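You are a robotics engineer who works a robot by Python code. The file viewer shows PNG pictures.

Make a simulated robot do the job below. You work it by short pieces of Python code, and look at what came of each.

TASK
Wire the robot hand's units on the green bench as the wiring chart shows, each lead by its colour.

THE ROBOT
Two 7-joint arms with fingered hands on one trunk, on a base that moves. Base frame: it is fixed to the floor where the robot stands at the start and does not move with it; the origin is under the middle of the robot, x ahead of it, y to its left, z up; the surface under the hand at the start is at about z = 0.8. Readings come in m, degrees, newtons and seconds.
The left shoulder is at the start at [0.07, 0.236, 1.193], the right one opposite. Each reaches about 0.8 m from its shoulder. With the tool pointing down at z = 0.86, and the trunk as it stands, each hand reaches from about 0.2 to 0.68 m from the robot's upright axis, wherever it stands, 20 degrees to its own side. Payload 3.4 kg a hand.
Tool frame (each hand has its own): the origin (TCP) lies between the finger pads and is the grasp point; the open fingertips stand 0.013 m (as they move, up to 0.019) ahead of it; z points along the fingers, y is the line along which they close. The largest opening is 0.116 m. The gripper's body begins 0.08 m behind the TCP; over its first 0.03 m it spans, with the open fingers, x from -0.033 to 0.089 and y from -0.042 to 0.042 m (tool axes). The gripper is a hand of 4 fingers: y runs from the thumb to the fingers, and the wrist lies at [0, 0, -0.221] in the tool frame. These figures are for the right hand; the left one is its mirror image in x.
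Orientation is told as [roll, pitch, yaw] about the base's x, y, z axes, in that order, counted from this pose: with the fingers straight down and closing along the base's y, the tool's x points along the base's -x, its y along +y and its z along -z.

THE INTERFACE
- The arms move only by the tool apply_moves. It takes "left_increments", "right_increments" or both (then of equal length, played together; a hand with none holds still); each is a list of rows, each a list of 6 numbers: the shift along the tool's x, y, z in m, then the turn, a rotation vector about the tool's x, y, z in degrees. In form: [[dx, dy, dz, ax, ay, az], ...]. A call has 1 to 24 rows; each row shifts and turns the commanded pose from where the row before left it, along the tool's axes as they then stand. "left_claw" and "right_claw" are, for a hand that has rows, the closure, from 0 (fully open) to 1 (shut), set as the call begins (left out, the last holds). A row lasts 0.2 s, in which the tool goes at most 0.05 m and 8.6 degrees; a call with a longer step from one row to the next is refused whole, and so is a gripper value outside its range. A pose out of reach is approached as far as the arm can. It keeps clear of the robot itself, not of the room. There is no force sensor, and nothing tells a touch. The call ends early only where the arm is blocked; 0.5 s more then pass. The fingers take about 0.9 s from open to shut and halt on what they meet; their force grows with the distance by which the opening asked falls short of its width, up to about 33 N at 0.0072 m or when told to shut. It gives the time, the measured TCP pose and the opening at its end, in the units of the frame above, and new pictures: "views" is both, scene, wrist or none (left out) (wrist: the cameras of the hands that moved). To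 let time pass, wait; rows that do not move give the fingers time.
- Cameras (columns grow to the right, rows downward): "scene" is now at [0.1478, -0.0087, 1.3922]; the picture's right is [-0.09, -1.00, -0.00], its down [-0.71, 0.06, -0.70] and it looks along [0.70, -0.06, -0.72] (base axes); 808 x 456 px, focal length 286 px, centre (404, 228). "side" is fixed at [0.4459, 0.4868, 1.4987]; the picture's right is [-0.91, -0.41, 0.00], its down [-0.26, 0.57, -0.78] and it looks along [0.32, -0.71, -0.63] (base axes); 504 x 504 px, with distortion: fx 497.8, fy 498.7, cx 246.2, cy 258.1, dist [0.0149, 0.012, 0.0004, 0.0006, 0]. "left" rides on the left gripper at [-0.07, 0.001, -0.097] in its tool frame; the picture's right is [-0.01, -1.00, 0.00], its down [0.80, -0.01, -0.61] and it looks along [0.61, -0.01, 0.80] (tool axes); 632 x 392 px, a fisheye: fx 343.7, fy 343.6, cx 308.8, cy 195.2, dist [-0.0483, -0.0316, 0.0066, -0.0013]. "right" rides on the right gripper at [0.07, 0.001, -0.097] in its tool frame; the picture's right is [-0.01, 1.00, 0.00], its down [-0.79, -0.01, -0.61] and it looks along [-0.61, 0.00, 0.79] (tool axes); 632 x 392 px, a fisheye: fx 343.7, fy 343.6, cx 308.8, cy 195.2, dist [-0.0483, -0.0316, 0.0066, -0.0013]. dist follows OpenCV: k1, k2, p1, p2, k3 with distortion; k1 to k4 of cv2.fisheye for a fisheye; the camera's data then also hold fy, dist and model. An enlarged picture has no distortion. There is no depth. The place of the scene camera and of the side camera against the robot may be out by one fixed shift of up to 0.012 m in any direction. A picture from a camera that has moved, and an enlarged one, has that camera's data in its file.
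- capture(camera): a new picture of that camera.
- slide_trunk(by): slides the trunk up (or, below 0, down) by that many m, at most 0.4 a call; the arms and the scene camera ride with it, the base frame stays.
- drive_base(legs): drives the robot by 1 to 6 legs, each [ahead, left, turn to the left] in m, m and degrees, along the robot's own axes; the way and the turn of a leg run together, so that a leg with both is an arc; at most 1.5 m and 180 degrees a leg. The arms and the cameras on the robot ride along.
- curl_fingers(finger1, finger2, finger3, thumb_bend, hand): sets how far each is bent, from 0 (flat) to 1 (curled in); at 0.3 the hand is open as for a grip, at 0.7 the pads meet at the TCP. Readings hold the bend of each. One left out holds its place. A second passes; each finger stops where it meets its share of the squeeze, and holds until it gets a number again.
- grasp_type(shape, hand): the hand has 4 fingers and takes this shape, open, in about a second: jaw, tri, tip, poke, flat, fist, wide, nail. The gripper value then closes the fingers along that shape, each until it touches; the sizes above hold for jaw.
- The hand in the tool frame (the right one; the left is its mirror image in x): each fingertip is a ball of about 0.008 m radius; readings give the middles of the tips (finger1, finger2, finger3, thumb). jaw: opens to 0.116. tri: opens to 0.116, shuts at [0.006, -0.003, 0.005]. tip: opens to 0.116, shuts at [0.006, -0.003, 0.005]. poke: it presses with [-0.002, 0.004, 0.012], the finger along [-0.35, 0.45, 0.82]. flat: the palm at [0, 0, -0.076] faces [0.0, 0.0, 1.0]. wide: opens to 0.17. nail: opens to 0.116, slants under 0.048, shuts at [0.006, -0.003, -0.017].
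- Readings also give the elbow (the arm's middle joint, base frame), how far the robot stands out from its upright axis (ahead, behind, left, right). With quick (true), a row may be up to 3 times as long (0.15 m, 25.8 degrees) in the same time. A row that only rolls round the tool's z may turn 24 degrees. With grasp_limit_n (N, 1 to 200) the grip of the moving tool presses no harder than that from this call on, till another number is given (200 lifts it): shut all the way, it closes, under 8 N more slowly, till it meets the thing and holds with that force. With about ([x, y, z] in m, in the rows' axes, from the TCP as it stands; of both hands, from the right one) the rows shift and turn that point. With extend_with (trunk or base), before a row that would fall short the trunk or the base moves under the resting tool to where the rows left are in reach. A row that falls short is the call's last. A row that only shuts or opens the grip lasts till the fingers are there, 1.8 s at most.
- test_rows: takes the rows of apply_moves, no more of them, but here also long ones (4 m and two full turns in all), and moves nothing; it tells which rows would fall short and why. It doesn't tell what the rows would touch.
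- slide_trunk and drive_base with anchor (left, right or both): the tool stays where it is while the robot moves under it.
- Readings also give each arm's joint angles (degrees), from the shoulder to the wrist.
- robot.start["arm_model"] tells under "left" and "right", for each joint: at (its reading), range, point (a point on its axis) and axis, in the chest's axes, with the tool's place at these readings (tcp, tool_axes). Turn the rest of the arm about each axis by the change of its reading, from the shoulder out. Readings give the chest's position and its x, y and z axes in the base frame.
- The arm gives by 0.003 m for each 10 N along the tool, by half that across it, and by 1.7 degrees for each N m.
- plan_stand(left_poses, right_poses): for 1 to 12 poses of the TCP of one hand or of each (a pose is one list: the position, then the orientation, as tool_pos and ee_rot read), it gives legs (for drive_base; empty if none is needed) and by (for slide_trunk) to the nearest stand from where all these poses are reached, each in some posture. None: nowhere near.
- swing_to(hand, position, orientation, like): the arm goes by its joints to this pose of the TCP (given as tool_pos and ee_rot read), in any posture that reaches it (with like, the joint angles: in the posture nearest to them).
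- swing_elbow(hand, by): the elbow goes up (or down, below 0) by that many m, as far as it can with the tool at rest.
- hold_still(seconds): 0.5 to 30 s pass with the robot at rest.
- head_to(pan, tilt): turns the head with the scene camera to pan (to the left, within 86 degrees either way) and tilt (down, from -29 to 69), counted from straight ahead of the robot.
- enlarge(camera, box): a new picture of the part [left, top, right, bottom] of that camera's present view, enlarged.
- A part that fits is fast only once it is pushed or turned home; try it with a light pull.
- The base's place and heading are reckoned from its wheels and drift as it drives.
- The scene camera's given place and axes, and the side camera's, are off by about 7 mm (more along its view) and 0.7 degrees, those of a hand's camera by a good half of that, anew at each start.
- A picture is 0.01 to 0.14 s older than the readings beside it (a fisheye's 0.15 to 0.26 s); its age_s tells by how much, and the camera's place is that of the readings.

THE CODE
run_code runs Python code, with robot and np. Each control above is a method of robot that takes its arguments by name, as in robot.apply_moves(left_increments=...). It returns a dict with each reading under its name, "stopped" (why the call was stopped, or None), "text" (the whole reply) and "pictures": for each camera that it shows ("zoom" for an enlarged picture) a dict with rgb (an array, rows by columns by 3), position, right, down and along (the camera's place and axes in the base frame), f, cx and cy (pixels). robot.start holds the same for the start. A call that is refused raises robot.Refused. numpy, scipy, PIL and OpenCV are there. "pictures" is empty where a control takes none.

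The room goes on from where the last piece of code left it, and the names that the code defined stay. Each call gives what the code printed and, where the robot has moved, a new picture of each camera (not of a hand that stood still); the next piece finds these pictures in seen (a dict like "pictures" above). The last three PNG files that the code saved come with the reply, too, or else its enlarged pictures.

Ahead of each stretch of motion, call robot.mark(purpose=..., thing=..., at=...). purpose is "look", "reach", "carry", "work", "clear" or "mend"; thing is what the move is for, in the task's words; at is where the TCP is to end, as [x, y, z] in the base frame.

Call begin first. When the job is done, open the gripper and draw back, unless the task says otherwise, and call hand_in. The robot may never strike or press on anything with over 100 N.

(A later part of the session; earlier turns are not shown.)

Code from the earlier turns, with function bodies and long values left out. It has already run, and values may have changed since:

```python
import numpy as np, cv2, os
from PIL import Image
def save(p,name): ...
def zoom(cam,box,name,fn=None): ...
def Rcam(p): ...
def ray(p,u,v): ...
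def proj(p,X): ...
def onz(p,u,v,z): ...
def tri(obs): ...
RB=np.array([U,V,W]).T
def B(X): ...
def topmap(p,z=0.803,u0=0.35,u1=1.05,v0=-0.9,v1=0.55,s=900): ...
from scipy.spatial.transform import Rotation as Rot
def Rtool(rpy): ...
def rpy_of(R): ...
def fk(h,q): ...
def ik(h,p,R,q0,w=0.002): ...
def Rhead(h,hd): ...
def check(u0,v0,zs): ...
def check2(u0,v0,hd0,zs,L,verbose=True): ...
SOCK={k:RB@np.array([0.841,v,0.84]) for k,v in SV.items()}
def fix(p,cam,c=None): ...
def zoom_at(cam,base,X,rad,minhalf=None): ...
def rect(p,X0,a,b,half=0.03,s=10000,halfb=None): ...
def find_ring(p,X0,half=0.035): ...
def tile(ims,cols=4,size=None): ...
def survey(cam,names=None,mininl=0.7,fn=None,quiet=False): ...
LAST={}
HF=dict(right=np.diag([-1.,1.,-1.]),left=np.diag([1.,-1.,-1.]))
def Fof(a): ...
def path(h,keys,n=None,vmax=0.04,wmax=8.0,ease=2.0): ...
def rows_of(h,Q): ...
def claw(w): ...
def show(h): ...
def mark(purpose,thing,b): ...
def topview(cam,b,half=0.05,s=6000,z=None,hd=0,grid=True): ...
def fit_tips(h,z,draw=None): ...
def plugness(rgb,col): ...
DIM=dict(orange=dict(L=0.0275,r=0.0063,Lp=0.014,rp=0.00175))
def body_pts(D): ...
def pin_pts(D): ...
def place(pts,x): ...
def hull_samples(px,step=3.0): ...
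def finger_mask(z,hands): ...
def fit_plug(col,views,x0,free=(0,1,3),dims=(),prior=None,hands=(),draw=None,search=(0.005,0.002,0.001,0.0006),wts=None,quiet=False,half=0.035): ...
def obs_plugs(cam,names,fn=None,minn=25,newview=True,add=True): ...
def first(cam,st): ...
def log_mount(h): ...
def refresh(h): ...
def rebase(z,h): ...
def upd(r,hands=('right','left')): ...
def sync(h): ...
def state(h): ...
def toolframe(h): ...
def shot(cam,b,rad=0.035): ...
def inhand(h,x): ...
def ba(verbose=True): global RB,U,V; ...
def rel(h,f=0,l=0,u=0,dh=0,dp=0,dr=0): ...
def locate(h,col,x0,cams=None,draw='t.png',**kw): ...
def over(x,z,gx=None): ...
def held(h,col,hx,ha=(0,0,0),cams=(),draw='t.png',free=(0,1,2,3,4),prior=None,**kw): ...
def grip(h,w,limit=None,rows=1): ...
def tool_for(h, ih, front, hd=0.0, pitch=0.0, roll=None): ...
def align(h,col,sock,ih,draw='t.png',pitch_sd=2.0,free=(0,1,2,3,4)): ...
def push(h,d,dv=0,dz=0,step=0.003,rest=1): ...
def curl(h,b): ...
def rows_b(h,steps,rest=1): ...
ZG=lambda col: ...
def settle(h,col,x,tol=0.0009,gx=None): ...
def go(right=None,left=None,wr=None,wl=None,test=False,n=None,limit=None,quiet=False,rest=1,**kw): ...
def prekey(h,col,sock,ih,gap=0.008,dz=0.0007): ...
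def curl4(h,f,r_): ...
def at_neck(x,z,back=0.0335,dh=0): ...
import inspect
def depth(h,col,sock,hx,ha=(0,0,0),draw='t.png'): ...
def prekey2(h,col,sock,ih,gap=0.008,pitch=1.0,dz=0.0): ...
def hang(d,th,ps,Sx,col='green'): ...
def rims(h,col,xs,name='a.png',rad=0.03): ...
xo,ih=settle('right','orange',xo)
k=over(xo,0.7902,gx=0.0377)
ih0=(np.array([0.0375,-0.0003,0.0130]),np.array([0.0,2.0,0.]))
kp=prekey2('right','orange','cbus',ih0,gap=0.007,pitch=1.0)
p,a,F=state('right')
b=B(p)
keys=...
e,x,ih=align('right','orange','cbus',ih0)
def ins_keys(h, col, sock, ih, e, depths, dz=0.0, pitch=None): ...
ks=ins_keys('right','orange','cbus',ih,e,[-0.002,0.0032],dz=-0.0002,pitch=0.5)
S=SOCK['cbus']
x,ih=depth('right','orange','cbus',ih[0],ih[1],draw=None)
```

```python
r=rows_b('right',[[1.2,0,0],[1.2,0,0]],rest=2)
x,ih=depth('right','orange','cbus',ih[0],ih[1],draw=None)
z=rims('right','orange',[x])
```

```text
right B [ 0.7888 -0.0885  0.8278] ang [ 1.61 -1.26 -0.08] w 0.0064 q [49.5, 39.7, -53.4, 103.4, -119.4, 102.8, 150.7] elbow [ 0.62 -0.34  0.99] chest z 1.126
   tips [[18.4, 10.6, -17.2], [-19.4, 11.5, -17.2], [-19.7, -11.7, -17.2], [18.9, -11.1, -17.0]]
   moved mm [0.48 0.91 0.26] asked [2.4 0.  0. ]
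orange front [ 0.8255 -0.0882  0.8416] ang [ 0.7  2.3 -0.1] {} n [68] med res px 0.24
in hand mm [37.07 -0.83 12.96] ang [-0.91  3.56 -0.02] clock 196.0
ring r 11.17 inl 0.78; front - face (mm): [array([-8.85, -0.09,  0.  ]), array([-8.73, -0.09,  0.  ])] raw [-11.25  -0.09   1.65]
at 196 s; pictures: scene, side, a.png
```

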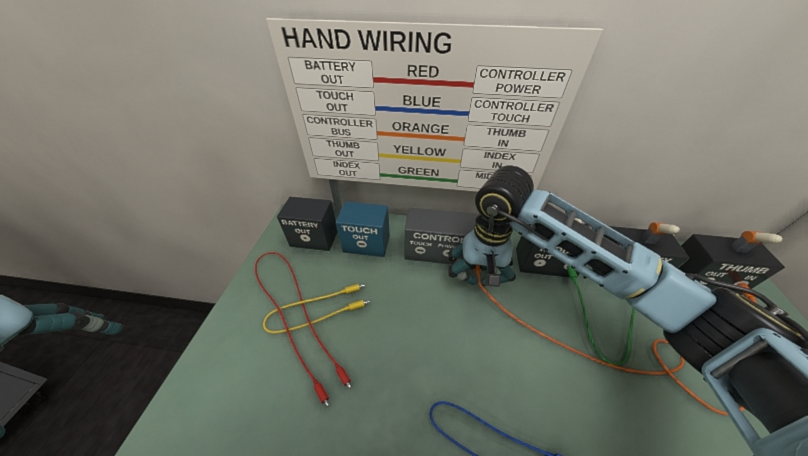

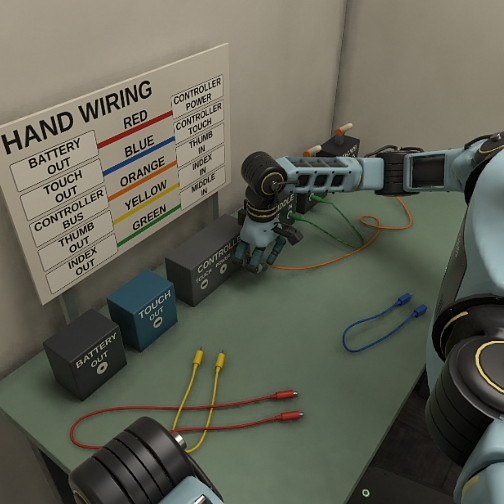

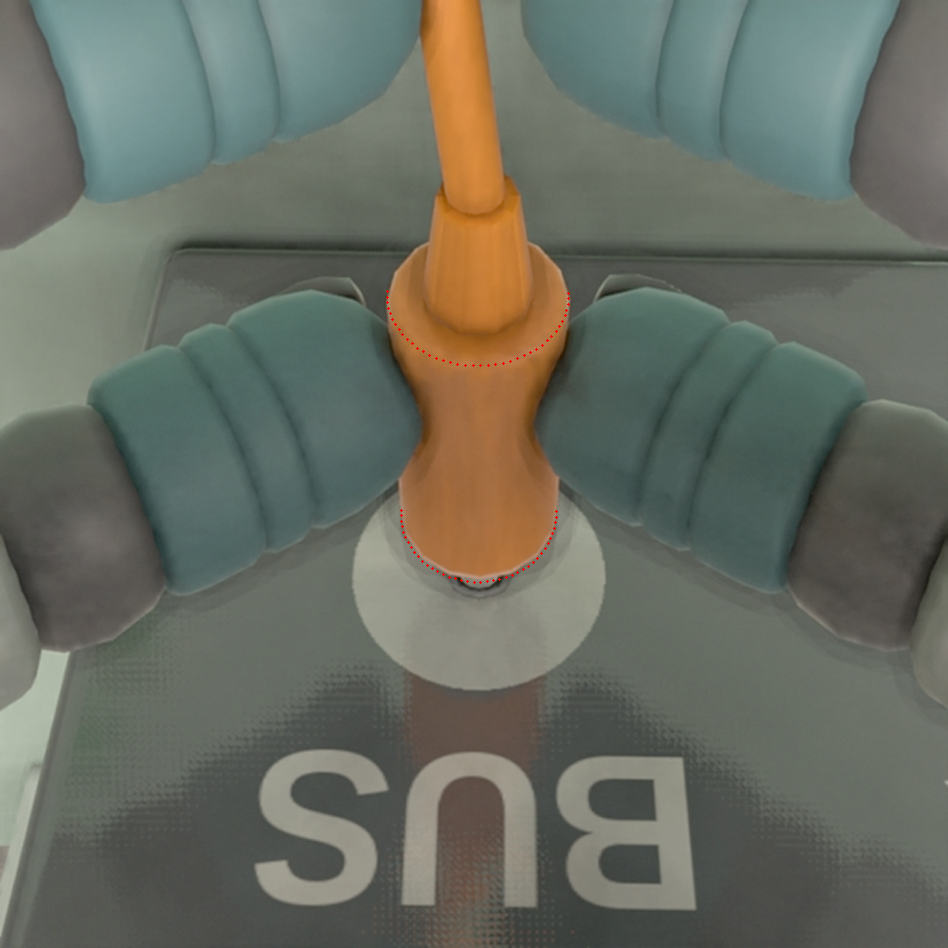

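```python
def steps_b(h,steps,w=None,limit=None):
    p,a,F=state(h); R=F@HF[h]; A={h+'_increments':[[float(t) for t in R.T@RB@(np.array(s)/1000)]+[0,0,0] for s in steps]}
    if w is not None: A[h+'_claw']=claw(w)
    if limit: A['grasp_limit_n']=limit
    r=upd(robot.apply_moves(**A)); show(h); return r
b=B(state('right')[0]); mark('work','orange plug in CONTROLLER BUS',b+[-0.015,0,-0.008])
steps_b('right',[[0,0,0],[0,0,0],[-3.5,0,-2],[-7,-0.2,-3.5],[-3.5,0,-2],[0,0,0]],w=0.019)
xx=hang(0.004,-3.5,2.0,S,'orange'); ihh=inhand('right',xx)
x,ih=depth('right','orange','cbus',ihh[0],ihh[1])
```

```text
right B [ 0.777  -0.0895  0.8196] ang [ 1.56 -1.27 -0.08] w 0.0189 q [47.6, 40.8, -53.8, 106.2, -119.9, 102.1, 152.5] elbow [ 0.62 -0.35  0.99] chest z 1.126
   tips [[19.1, 17.6, -17.1], [-20.0, 18.1, -16.6], [-18.6, -18.4, -17.5], [18.7, -17.0, -17.1]]
orange front [ 0.8238 -0.0896  0.8381] ang [ 0.9 -7.7  0. ] {} n [145] med res px 0.05
in hand mm [47.16 -1.42 17.44] ang [-0.65 -6.4   0.06] clock 197.9
ring r 11.22 inl 0.77; front - face (mm): [array([-13.62,  -0.14,   0.  ]), array([-13.38,  -0.14,   0.  ])] raw [-13.02  -0.14  -0.36]
at 198 s; pictures: scene, right, side, t.png
```

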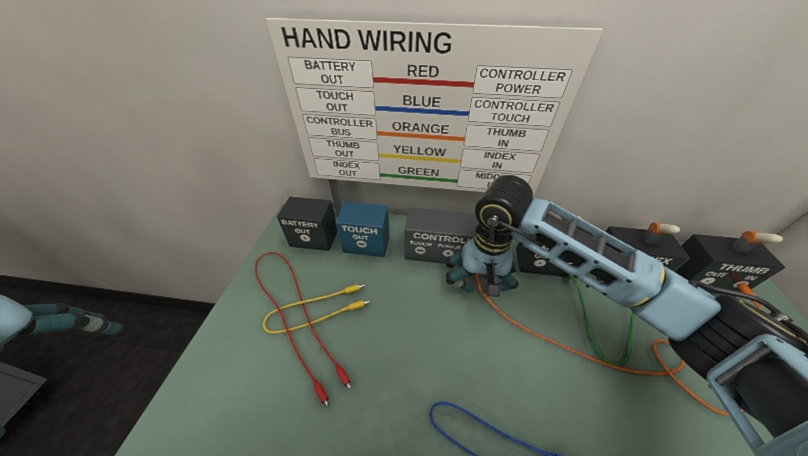

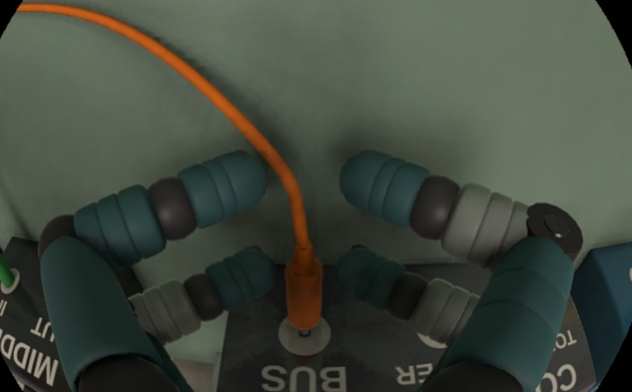

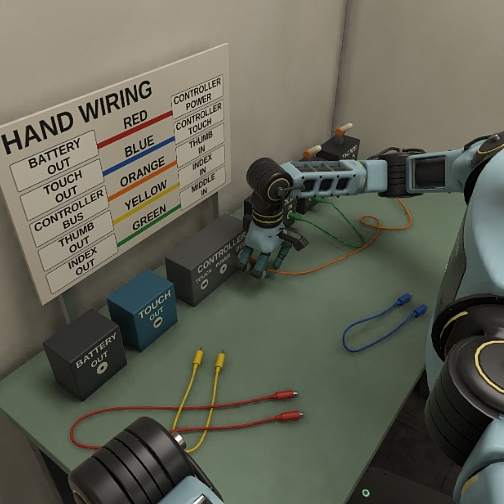

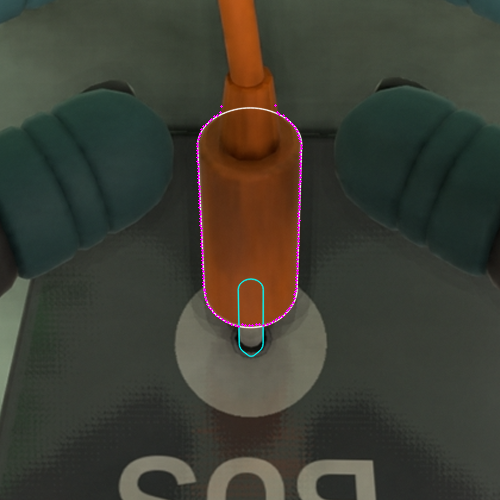

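```python
steps_b('right',[[-0.7,-0.5,-3.0],[-0.6,-0.3,-2.4]])
steps_b('right',[[0,0,0]]*4,w=0.003)
x,ih=depth('right','orange','cbus',[0.051,-0.0005,0.0215],(-0.6,-5,0),draw=None)
Sx=find_ring(shot('right',B(S),0.02),S,0.022)['X']
z=rims('right','orange',[hang(d_,t,0.5,Sx,'orange') for d_,t in ((0.003,0),(0.003,-4),(0.003,-8))])
```

```text
right B [ 0.7749 -0.0898  0.8147] ang [ 1.58 -1.25 -0.13] w 0.0189 q [47.0, 41.0, -54.0, 106.4, -120.3, 101.6, 152.5] elbow [ 0.62 -0.35  0.99] chest z 1.126
   tips [[19.1, 17.6, -17.1], [-20.0, 18.1, -16.6], [-18.6, -18.4, -17.5], [18.7, -17.0, -17.1]]
right B [ 0.7747 -0.0896  0.8146] ang [ 1.59 -1.26 -0.12] w 0.0027 q [47.0, 41.0, -54.0, 106.4, -120.3, 101.6, 152.5] elbow [ 0.62 -0.35  0.99] chest z 1.126
   tips [[19.3, 8.1, -18.1], [-19.0, 9.6, -16.9], [-18.7, -9.8, -17.6], [19.2, -8.5, -18.5]]
orange front [ 0.8249 -0.0886  0.8389] ang [ 1.7 -6.4 -0.1] {} n [93] med res px 0.04
in hand mm [50.73 -0.51 23.16] ang [ 0.09 -5.15  0.02] clock 200.8
ring r 11.14 inl 0.77; front - face (mm): [array([-13.65,  -0.35,   0.  ]), array([-13.5 ,  -0.35,   0.  ])] raw [-11.93  -0.34  -0.91]
at 201 s; pictures: scene, right, side, a.png
```

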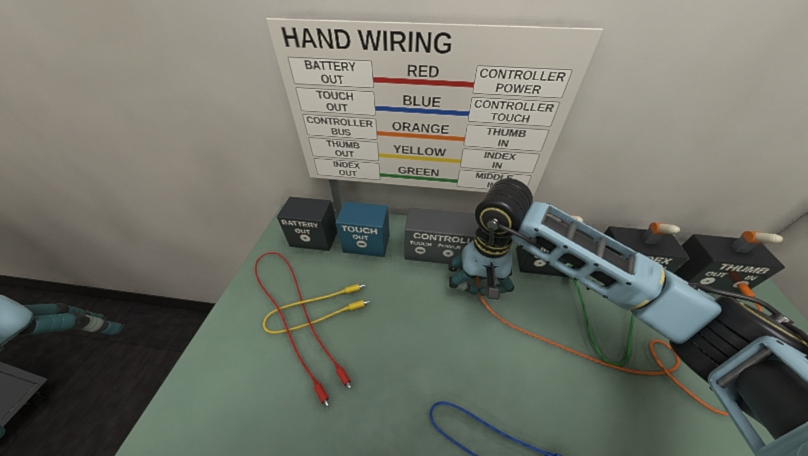

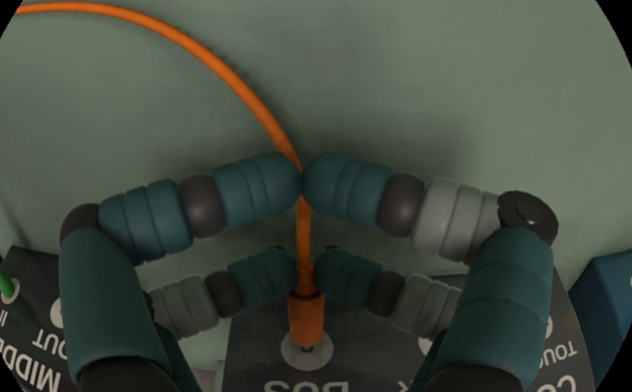

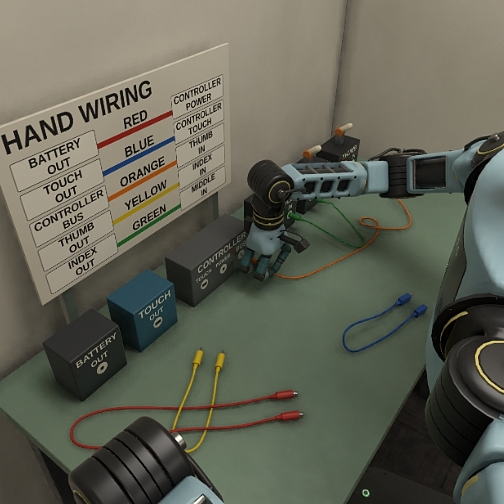

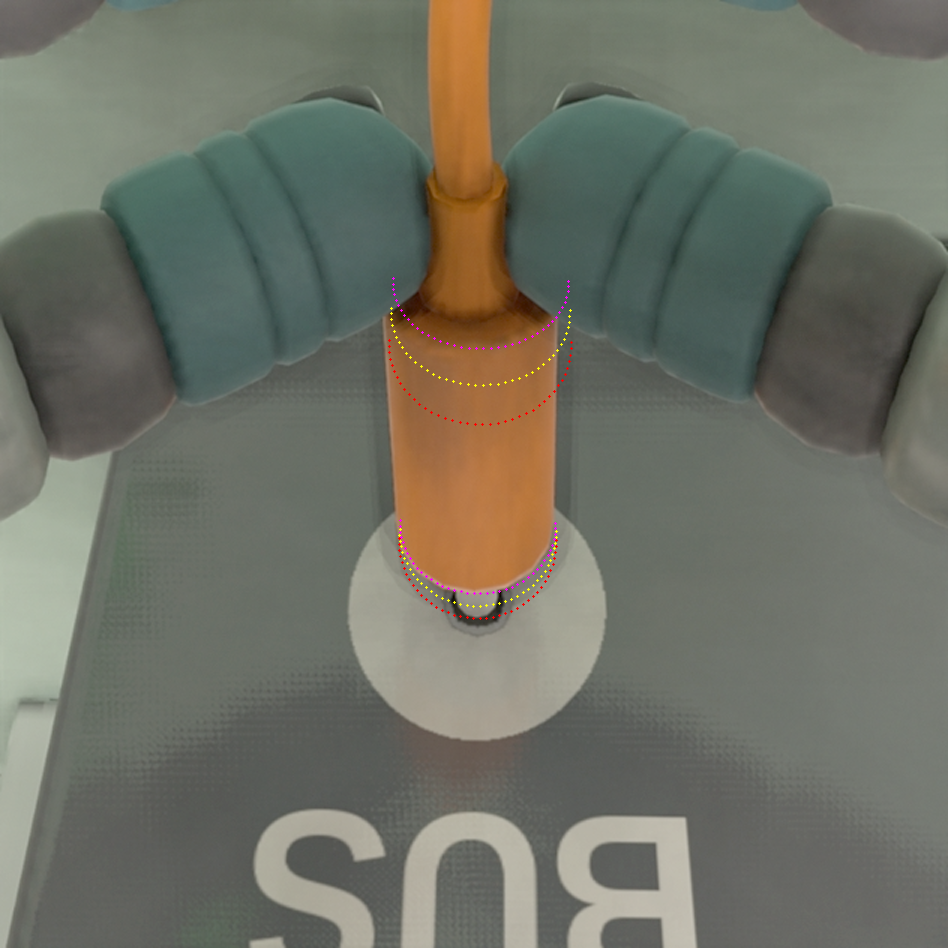

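```python
b=B(state('right')[0]); mark('work','orange plug into CONTROLLER BUS',b+[0.013,0.001,0.007])
r=rows_b('right',[[0.3,0.4,2.0],[0.4,0.4,2.2],[0.8,0.2,1.6],[1.3,0,0.5],[1.5,0,0]],rest=2)
x,ih=depth('right','orange','cbus',[0.050,-0.0005,0.0185],(-1,0,0),draw=None)
Sx=find_ring(shot('right',B(S),0.02),S,0.022)['X']
z=rims('right','orange',[hang(d_,t,0.,Sx,'orange') for d_,t in ((0.003,0),(0.003,-4),(0.006,0))])
```

```text
right B [ 0.7792 -0.0871  0.8204] ang [ 1.59 -1.23 -0.11] w 0.0035 q [48.0, 40.4, -53.8, 105.5, -119.9, 102.2, 152.2] elbow [ 0.62 -0.35  0.99] chest z 1.126
   tips [[19.0, 10.0, -16.8], [-19.0, 9.6, -16.9], [-18.7, -9.8, -17.6], [18.6, -10.3, -17.6]]
   moved mm [4.55 2.45 5.73] asked [4.3 1.  6.3]
orange front [ 0.8297 -0.0876  0.8403] ang [-0.8  0.5 -0.1] {} n [77] med res px 0.22
in hand mm [50.89 -1.93 18.86] ang [-2.41  1.73 -0.03] clock 202.6
ring r 11.09 inl 0.76; front - face (mm): [array([-6.94,  0.25,  0.  ]), array([-6.9 ,  0.25,  0.  ])] raw [-7.08  0.25  0.08]
at 203 s; pictures: scene, right, side, a.png
```

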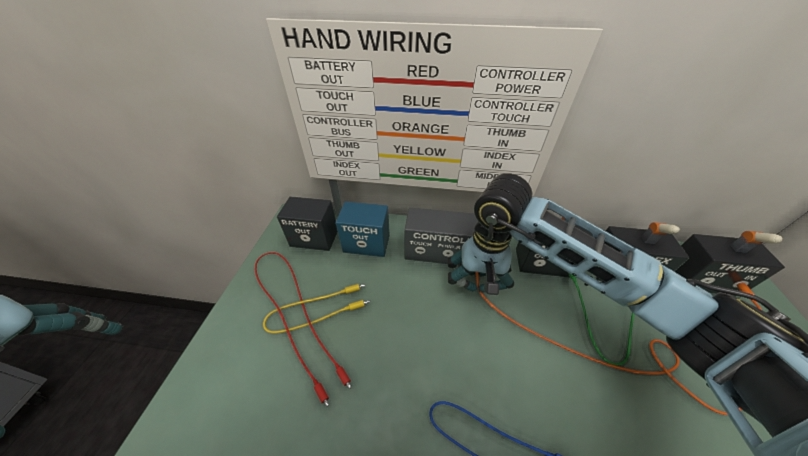

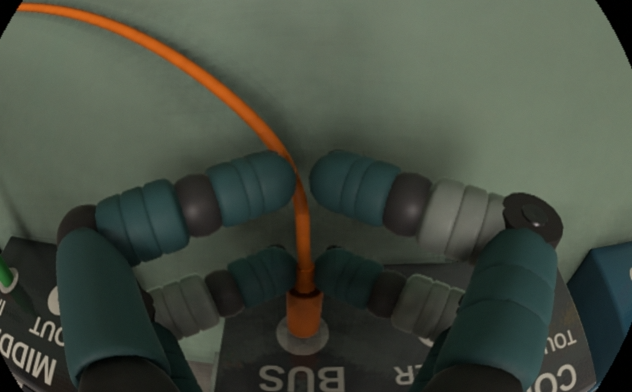

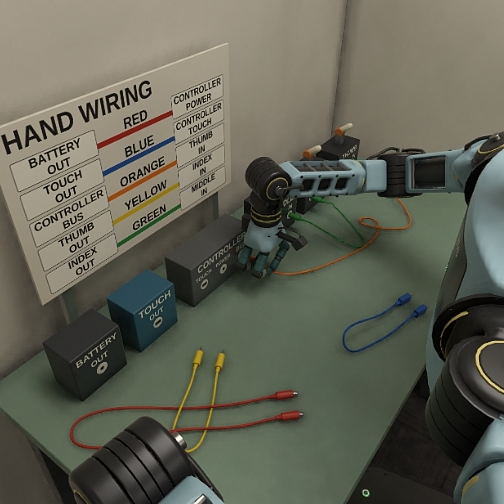

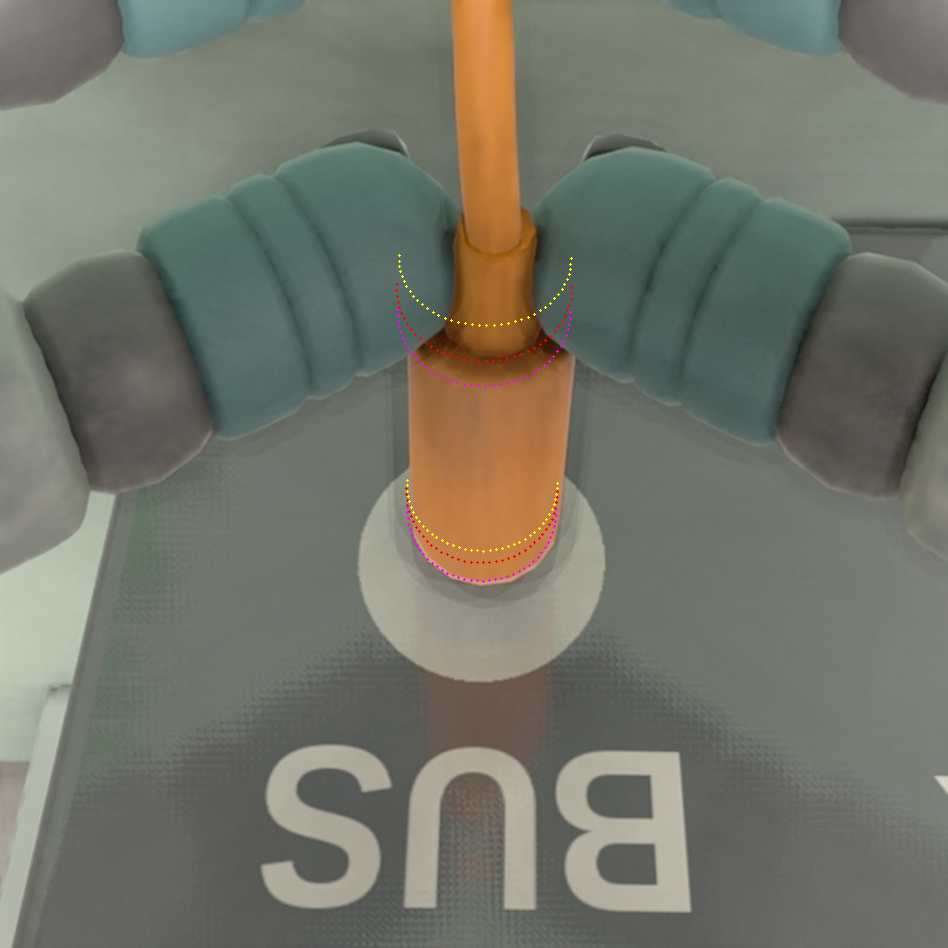

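```python
r=rows_b('right',[[1.3,-0.3,0.4],[1.5,-0.3,0.3],[1.5,0,0.2]]+[[1.55,0,0.05]]*6,rest=2)
x,ih=depth('right','orange','cbus',[0.049,-0.001,0.0175],(-1.5,1,0),draw=None)
Sx=find_ring(shot('right',B(S),0.02),S,0.022)['X']
z=rims('right','orange',[hang(d_,t,0.,Sx,'orange') for d_,t in ((0.014,0),(0.012,0))])
```

```text
right B [ 0.788  -0.088   0.8222] ang [ 1.7  -1.5  -0.16] w 0.0033 q [49.0, 39.6, -53.9, 102.9, -120.0, 101.9, 150.5] elbow [ 0.62 -0.34  0.99] chest z 1.1246
   tips [[19.0, 10.0, -16.8], [-19.0, 9.6, -16.9], [-18.7, -9.8, -17.6], [18.6, -10.3, -17.6]]
   moved mm [ 8.82 -0.84  1.83] asked [13.6 -0.6  1.2]
orange front [ 0.8379 -0.088   0.8412] ang [-0.2  0.8 -0.1] {} n [72] med res px 0.23
in hand mm [50.33 -1.56 17.69] ang [-1.89  2.36 -0.01] clock 205.0
ring r 11.07 inl 0.76; front - face (mm): [array([0.66, 0.08, 0.  ]), array([0.66, 0.08, 0.  ])] raw [ 1.11  0.08 -0.26]
at 205 s; pictures: scene, right, side, a.png
```

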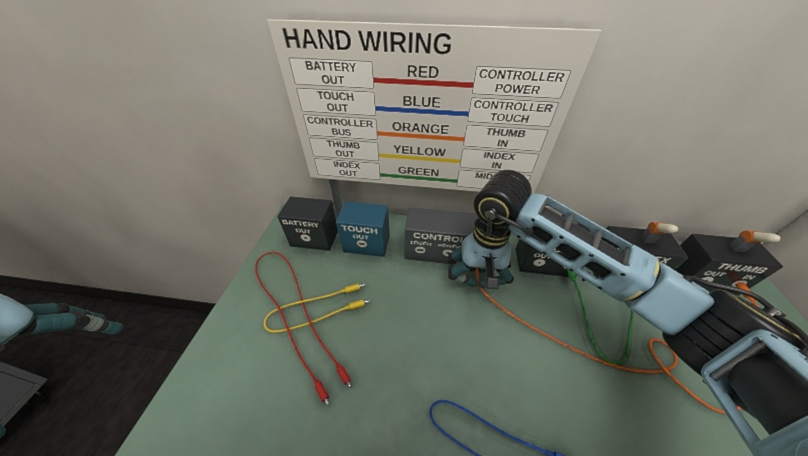

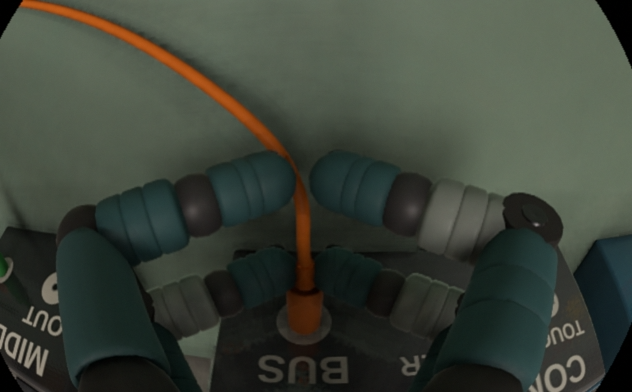

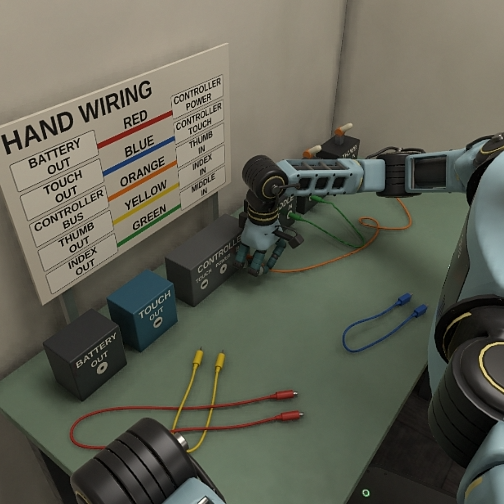

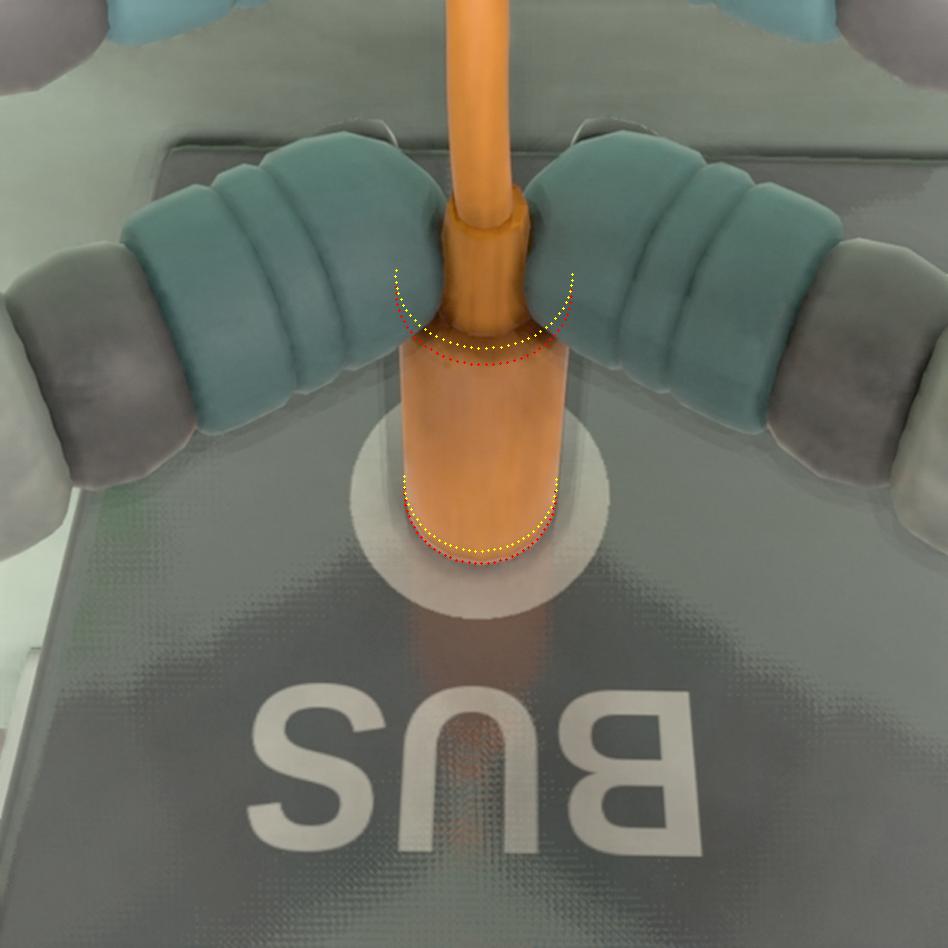

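```python
def pull_clear(h,col,sock,name,back=11.0):
    b=B(state(h)[0]); mark('work',name+' (light pull)',b+[-0.006,0,0])
    steps_b(h,[[-back*f,0,-0.15] for f in (0.22,0.28,0.28,0.22)])
    b=B(state(h)[0]); mark('clear',name,[b[0]-0.012,b[1],b[2]+0.024])
    steps_b(h,[[0,0,0],[-1,0,0],[-3,0,6],[-4,0,12],[-2,0,6],[0,0,0]],w=0.022)
    p,a,F=state(h); xx=np.r_[B(SOCK[sock]),0,-1,0]; ihh=inhand(h,xx)
    return depth(h,col,sock,ihh[0],ihh[1])
pull_clear('right','orange','cbus','orange plug in CONTROLLER BUS')
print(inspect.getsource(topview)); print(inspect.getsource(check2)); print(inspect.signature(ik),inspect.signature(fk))
```

```text
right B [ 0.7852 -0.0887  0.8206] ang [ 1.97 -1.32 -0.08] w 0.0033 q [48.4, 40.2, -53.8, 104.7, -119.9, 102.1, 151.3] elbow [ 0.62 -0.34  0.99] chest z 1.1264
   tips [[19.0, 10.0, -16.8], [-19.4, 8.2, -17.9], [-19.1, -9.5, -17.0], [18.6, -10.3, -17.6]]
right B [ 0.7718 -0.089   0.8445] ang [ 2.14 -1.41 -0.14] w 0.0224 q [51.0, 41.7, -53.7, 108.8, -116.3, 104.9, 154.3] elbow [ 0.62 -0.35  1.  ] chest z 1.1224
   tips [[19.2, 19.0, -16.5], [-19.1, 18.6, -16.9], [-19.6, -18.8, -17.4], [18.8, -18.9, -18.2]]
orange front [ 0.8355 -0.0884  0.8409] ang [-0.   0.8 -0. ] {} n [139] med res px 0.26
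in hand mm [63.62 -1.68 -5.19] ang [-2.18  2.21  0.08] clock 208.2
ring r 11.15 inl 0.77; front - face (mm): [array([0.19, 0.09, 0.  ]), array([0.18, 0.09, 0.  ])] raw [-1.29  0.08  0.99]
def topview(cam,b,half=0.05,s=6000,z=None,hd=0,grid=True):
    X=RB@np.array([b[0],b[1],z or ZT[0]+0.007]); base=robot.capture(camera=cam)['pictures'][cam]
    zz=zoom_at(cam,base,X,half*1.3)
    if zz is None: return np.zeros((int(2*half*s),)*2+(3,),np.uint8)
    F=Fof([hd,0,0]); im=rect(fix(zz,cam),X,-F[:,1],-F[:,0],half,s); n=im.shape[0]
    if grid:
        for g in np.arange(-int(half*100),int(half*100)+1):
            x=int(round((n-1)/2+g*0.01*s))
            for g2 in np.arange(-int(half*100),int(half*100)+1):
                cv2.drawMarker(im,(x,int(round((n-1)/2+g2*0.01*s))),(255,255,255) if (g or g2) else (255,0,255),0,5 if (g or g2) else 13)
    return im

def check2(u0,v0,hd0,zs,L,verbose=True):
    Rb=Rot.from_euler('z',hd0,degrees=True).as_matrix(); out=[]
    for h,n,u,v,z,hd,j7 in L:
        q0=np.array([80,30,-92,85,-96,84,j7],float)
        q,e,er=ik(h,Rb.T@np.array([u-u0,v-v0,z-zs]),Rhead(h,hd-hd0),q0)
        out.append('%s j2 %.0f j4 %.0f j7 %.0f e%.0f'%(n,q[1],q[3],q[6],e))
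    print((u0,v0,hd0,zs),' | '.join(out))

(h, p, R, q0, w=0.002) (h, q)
at 208 s; pictures: scene, right, side, t.png
```

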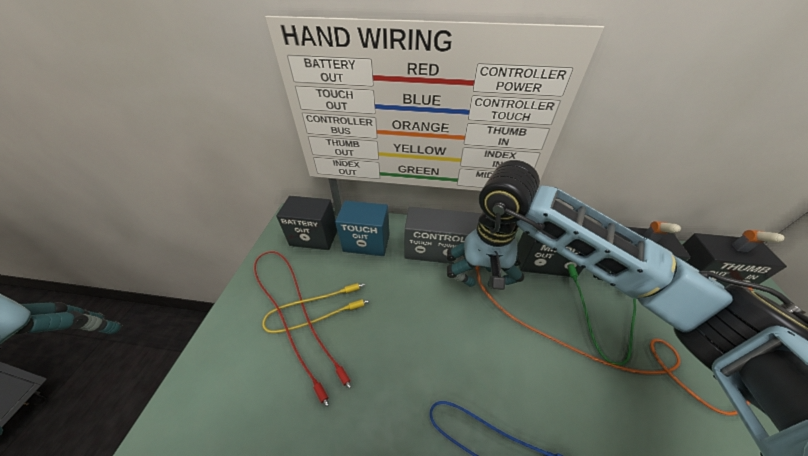

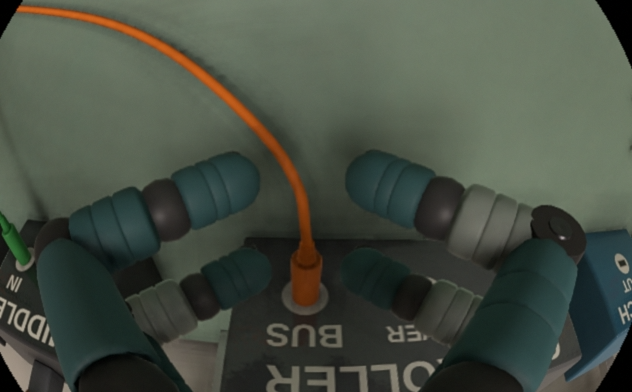

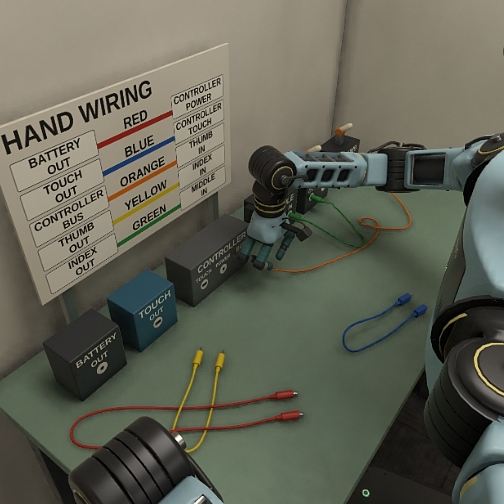

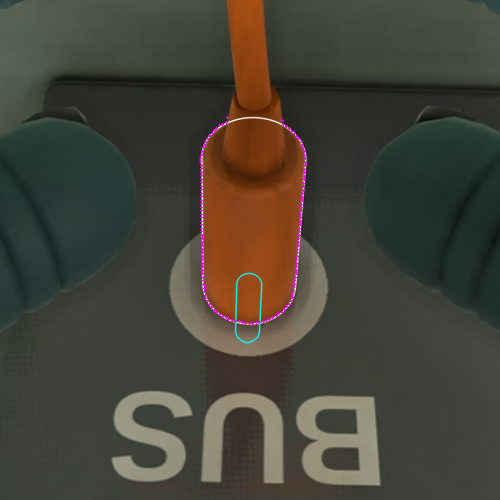

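```python
im=topview('scene',[0.69,0.22],half=0.17,s=3000,grid=False); Image.fromarray(im).save('a.png')
im=topview('side',[0.69,0.22],half=0.17,s=3000,grid=False); Image.fromarray(im).save('b.png')
im=topview('scene',[0.68,0.235],half=0.055,s=8000,grid=False); im2=topview('side',[0.68,0.235],half=0.055,s=8000,grid=False); Image.fromarray(np.hstack([im,im2])).save('c.png')
```

```text
at 208 s; pictures: a.png, b.png, c.png
```

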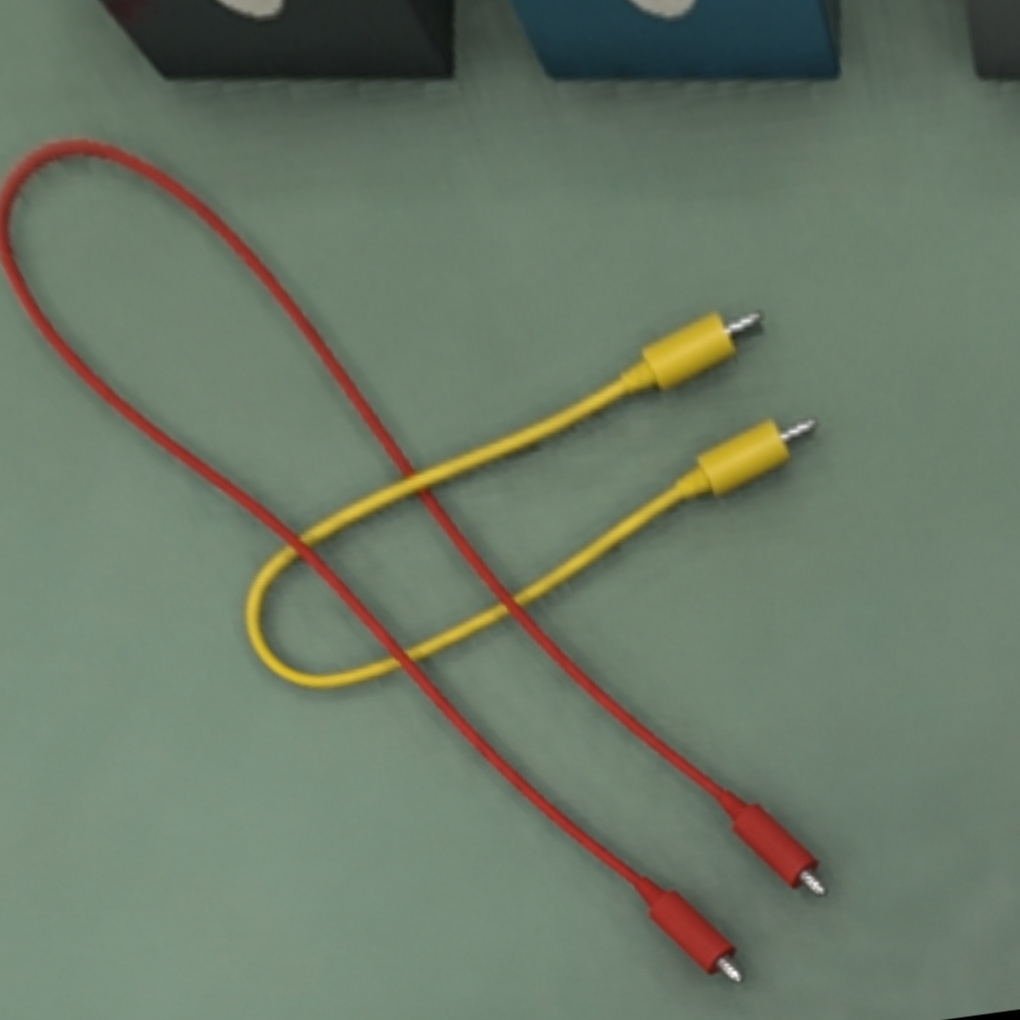

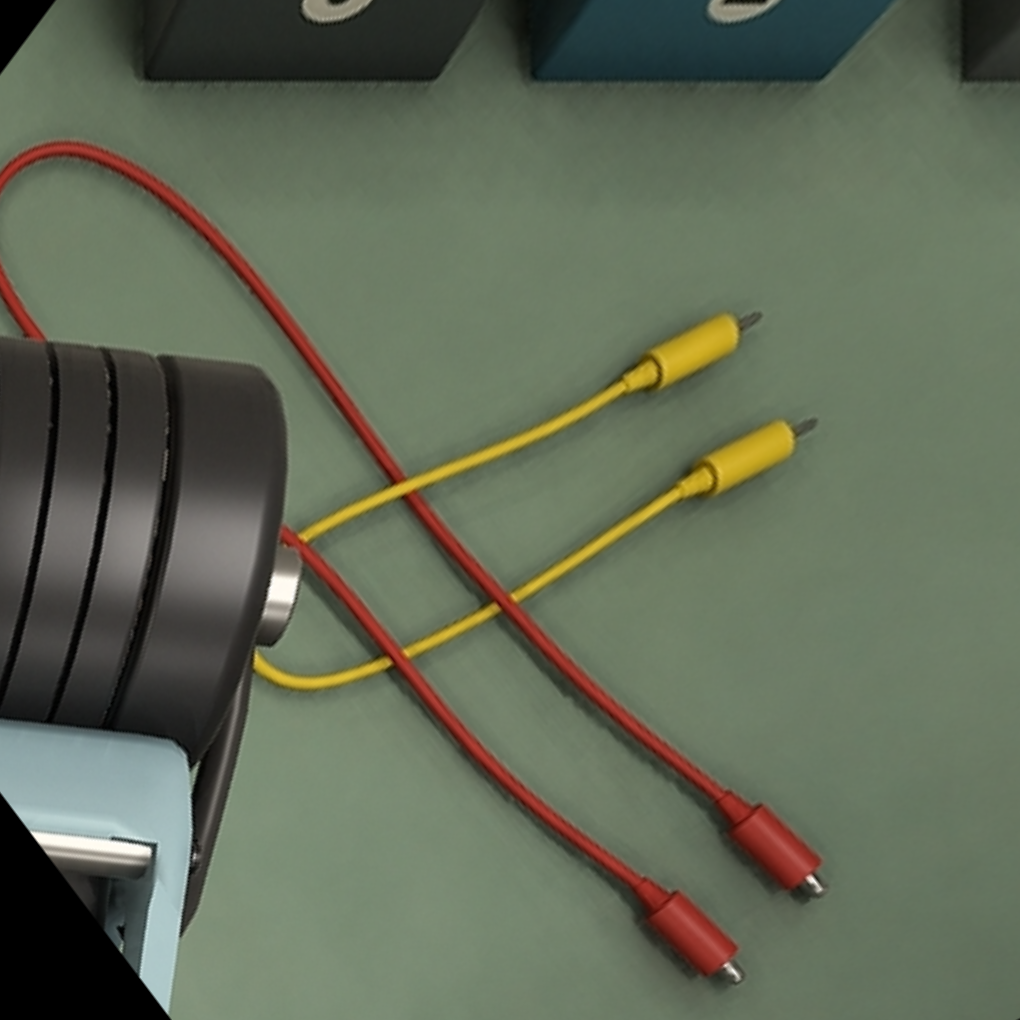

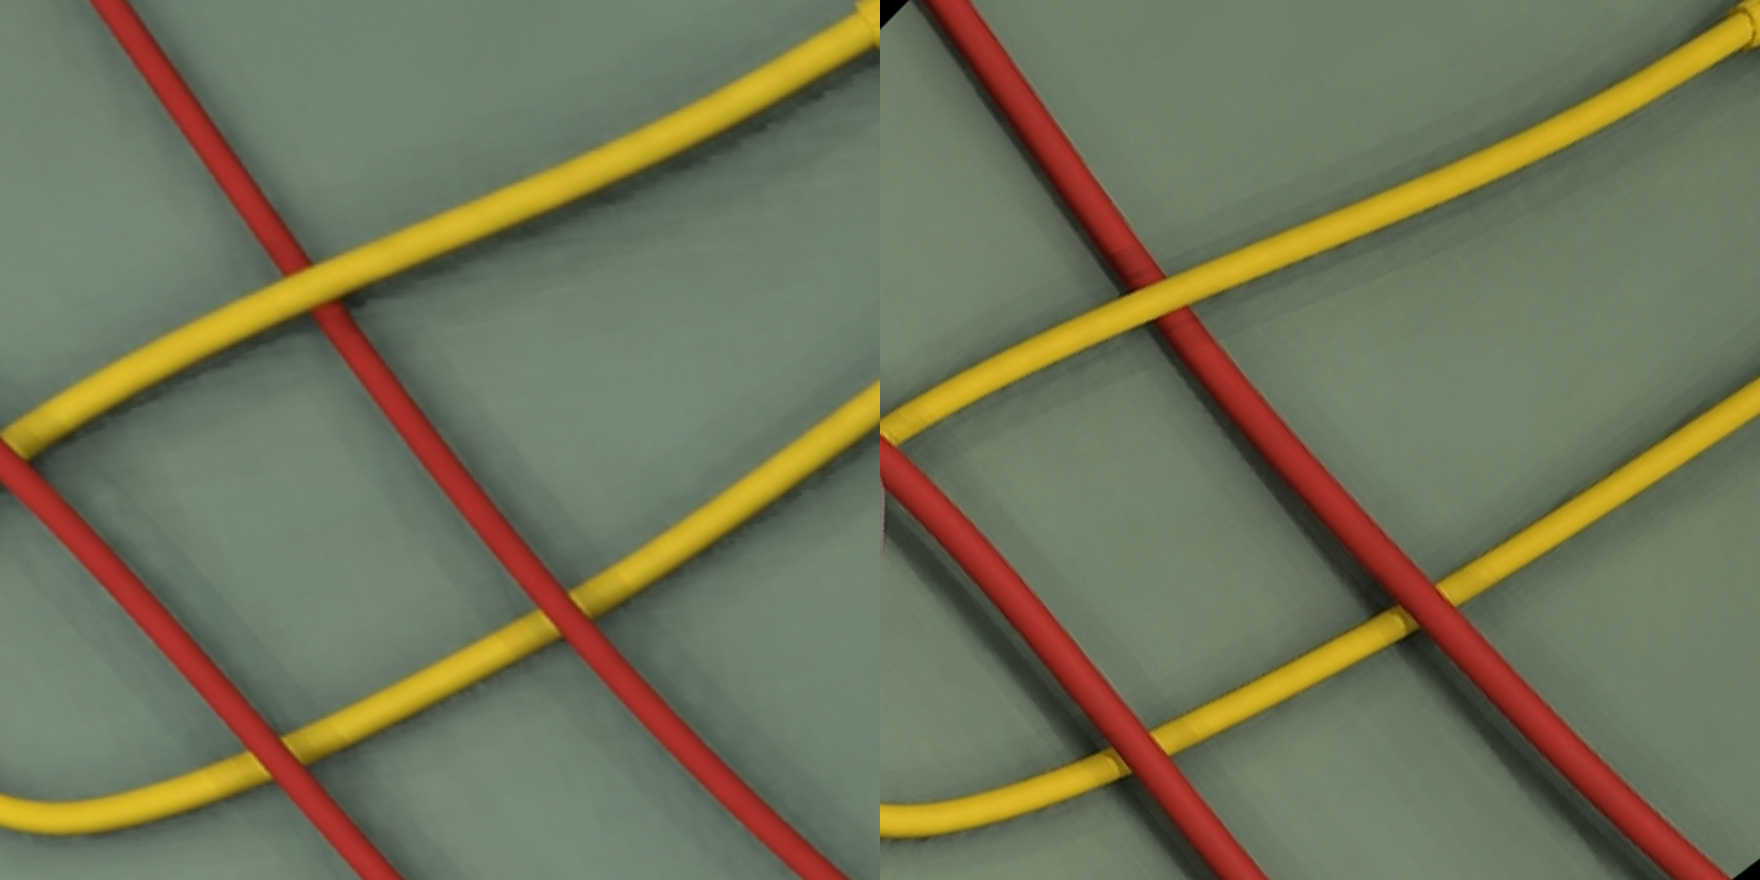

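```python
y1=locate('right','yellow',[0.750,0.149,-63],cams=['side','scene'],free=(0,1,3),draw=None)
y1=locate('right','yellow',[y1[0],y1[1],y1[3]],cams=['side','scene'],free=(0,1,3),draw='a.png')
y2=locate('right','yellow',[0.715,0.131,-60],cams=['side','scene'],free=(0,1,3),draw=None)
y2=locate('right','yellow',[y2[0],y2[1],y2[3]],cams=['side','scene'],free=(0,1,3),draw=None)
print('y2 in y1 frame',(RB@(y2[:3]-y1[:3]))@Fof([y1[3],0,0])*1000)
p,a,F=state('right'); R=F@HF['right']; T=p+np.array(LAST['right_fingertips'])@R.T
ims=[]
for cam,rad in (('right',0.07),('side',0.09),('scene',0.09)):
    z=shot(cam,B(p+[0,0,0.025]),rad); im=np.asarray(z['rgb']).astype(np.float32); im=(255*(im/255)**0.6).astype(np.uint8).copy()
    for t in T:
        q=proj(z,t)[0]; rr_=0.008*z['f']/((t-z['position'])@z['along']); cv2.circle(im,(int(q[0]),int(q[1])),int(rr_),(255,0,0),1)
    ims.append(cv2.resize(im,(int(im.shape[1]*700/im.shape[0]),700)))
Image.fromarray(np.hstack(ims[:2])).save('b.png'); Image.fromarray(ims[2]).save('c.png')
```

```text
yellow front [0.7494 0.148  0.808 ] ang [-62.7   0.    0. ] {} n [82, 73] med res px 0.26
yellow front [0.7494 0.148  0.808 ] ang [-62.8   0.    0. ] {} n [81, 73] med res px 0.26
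yellow front [0.7139 0.1296 0.808 ] ang [-62.9   0.    0. ] {} n [81, 76] med res px 0.26
yellow front [0.7139 0.1296 0.808 ] ang [-62.9   0.    0. ] {} n [81, 77] med res px 0.25
y2 in y1 frame [  0.1168 -39.9385   0.    ]
at 208 s; pictures: a.png, b.png, c.png
```

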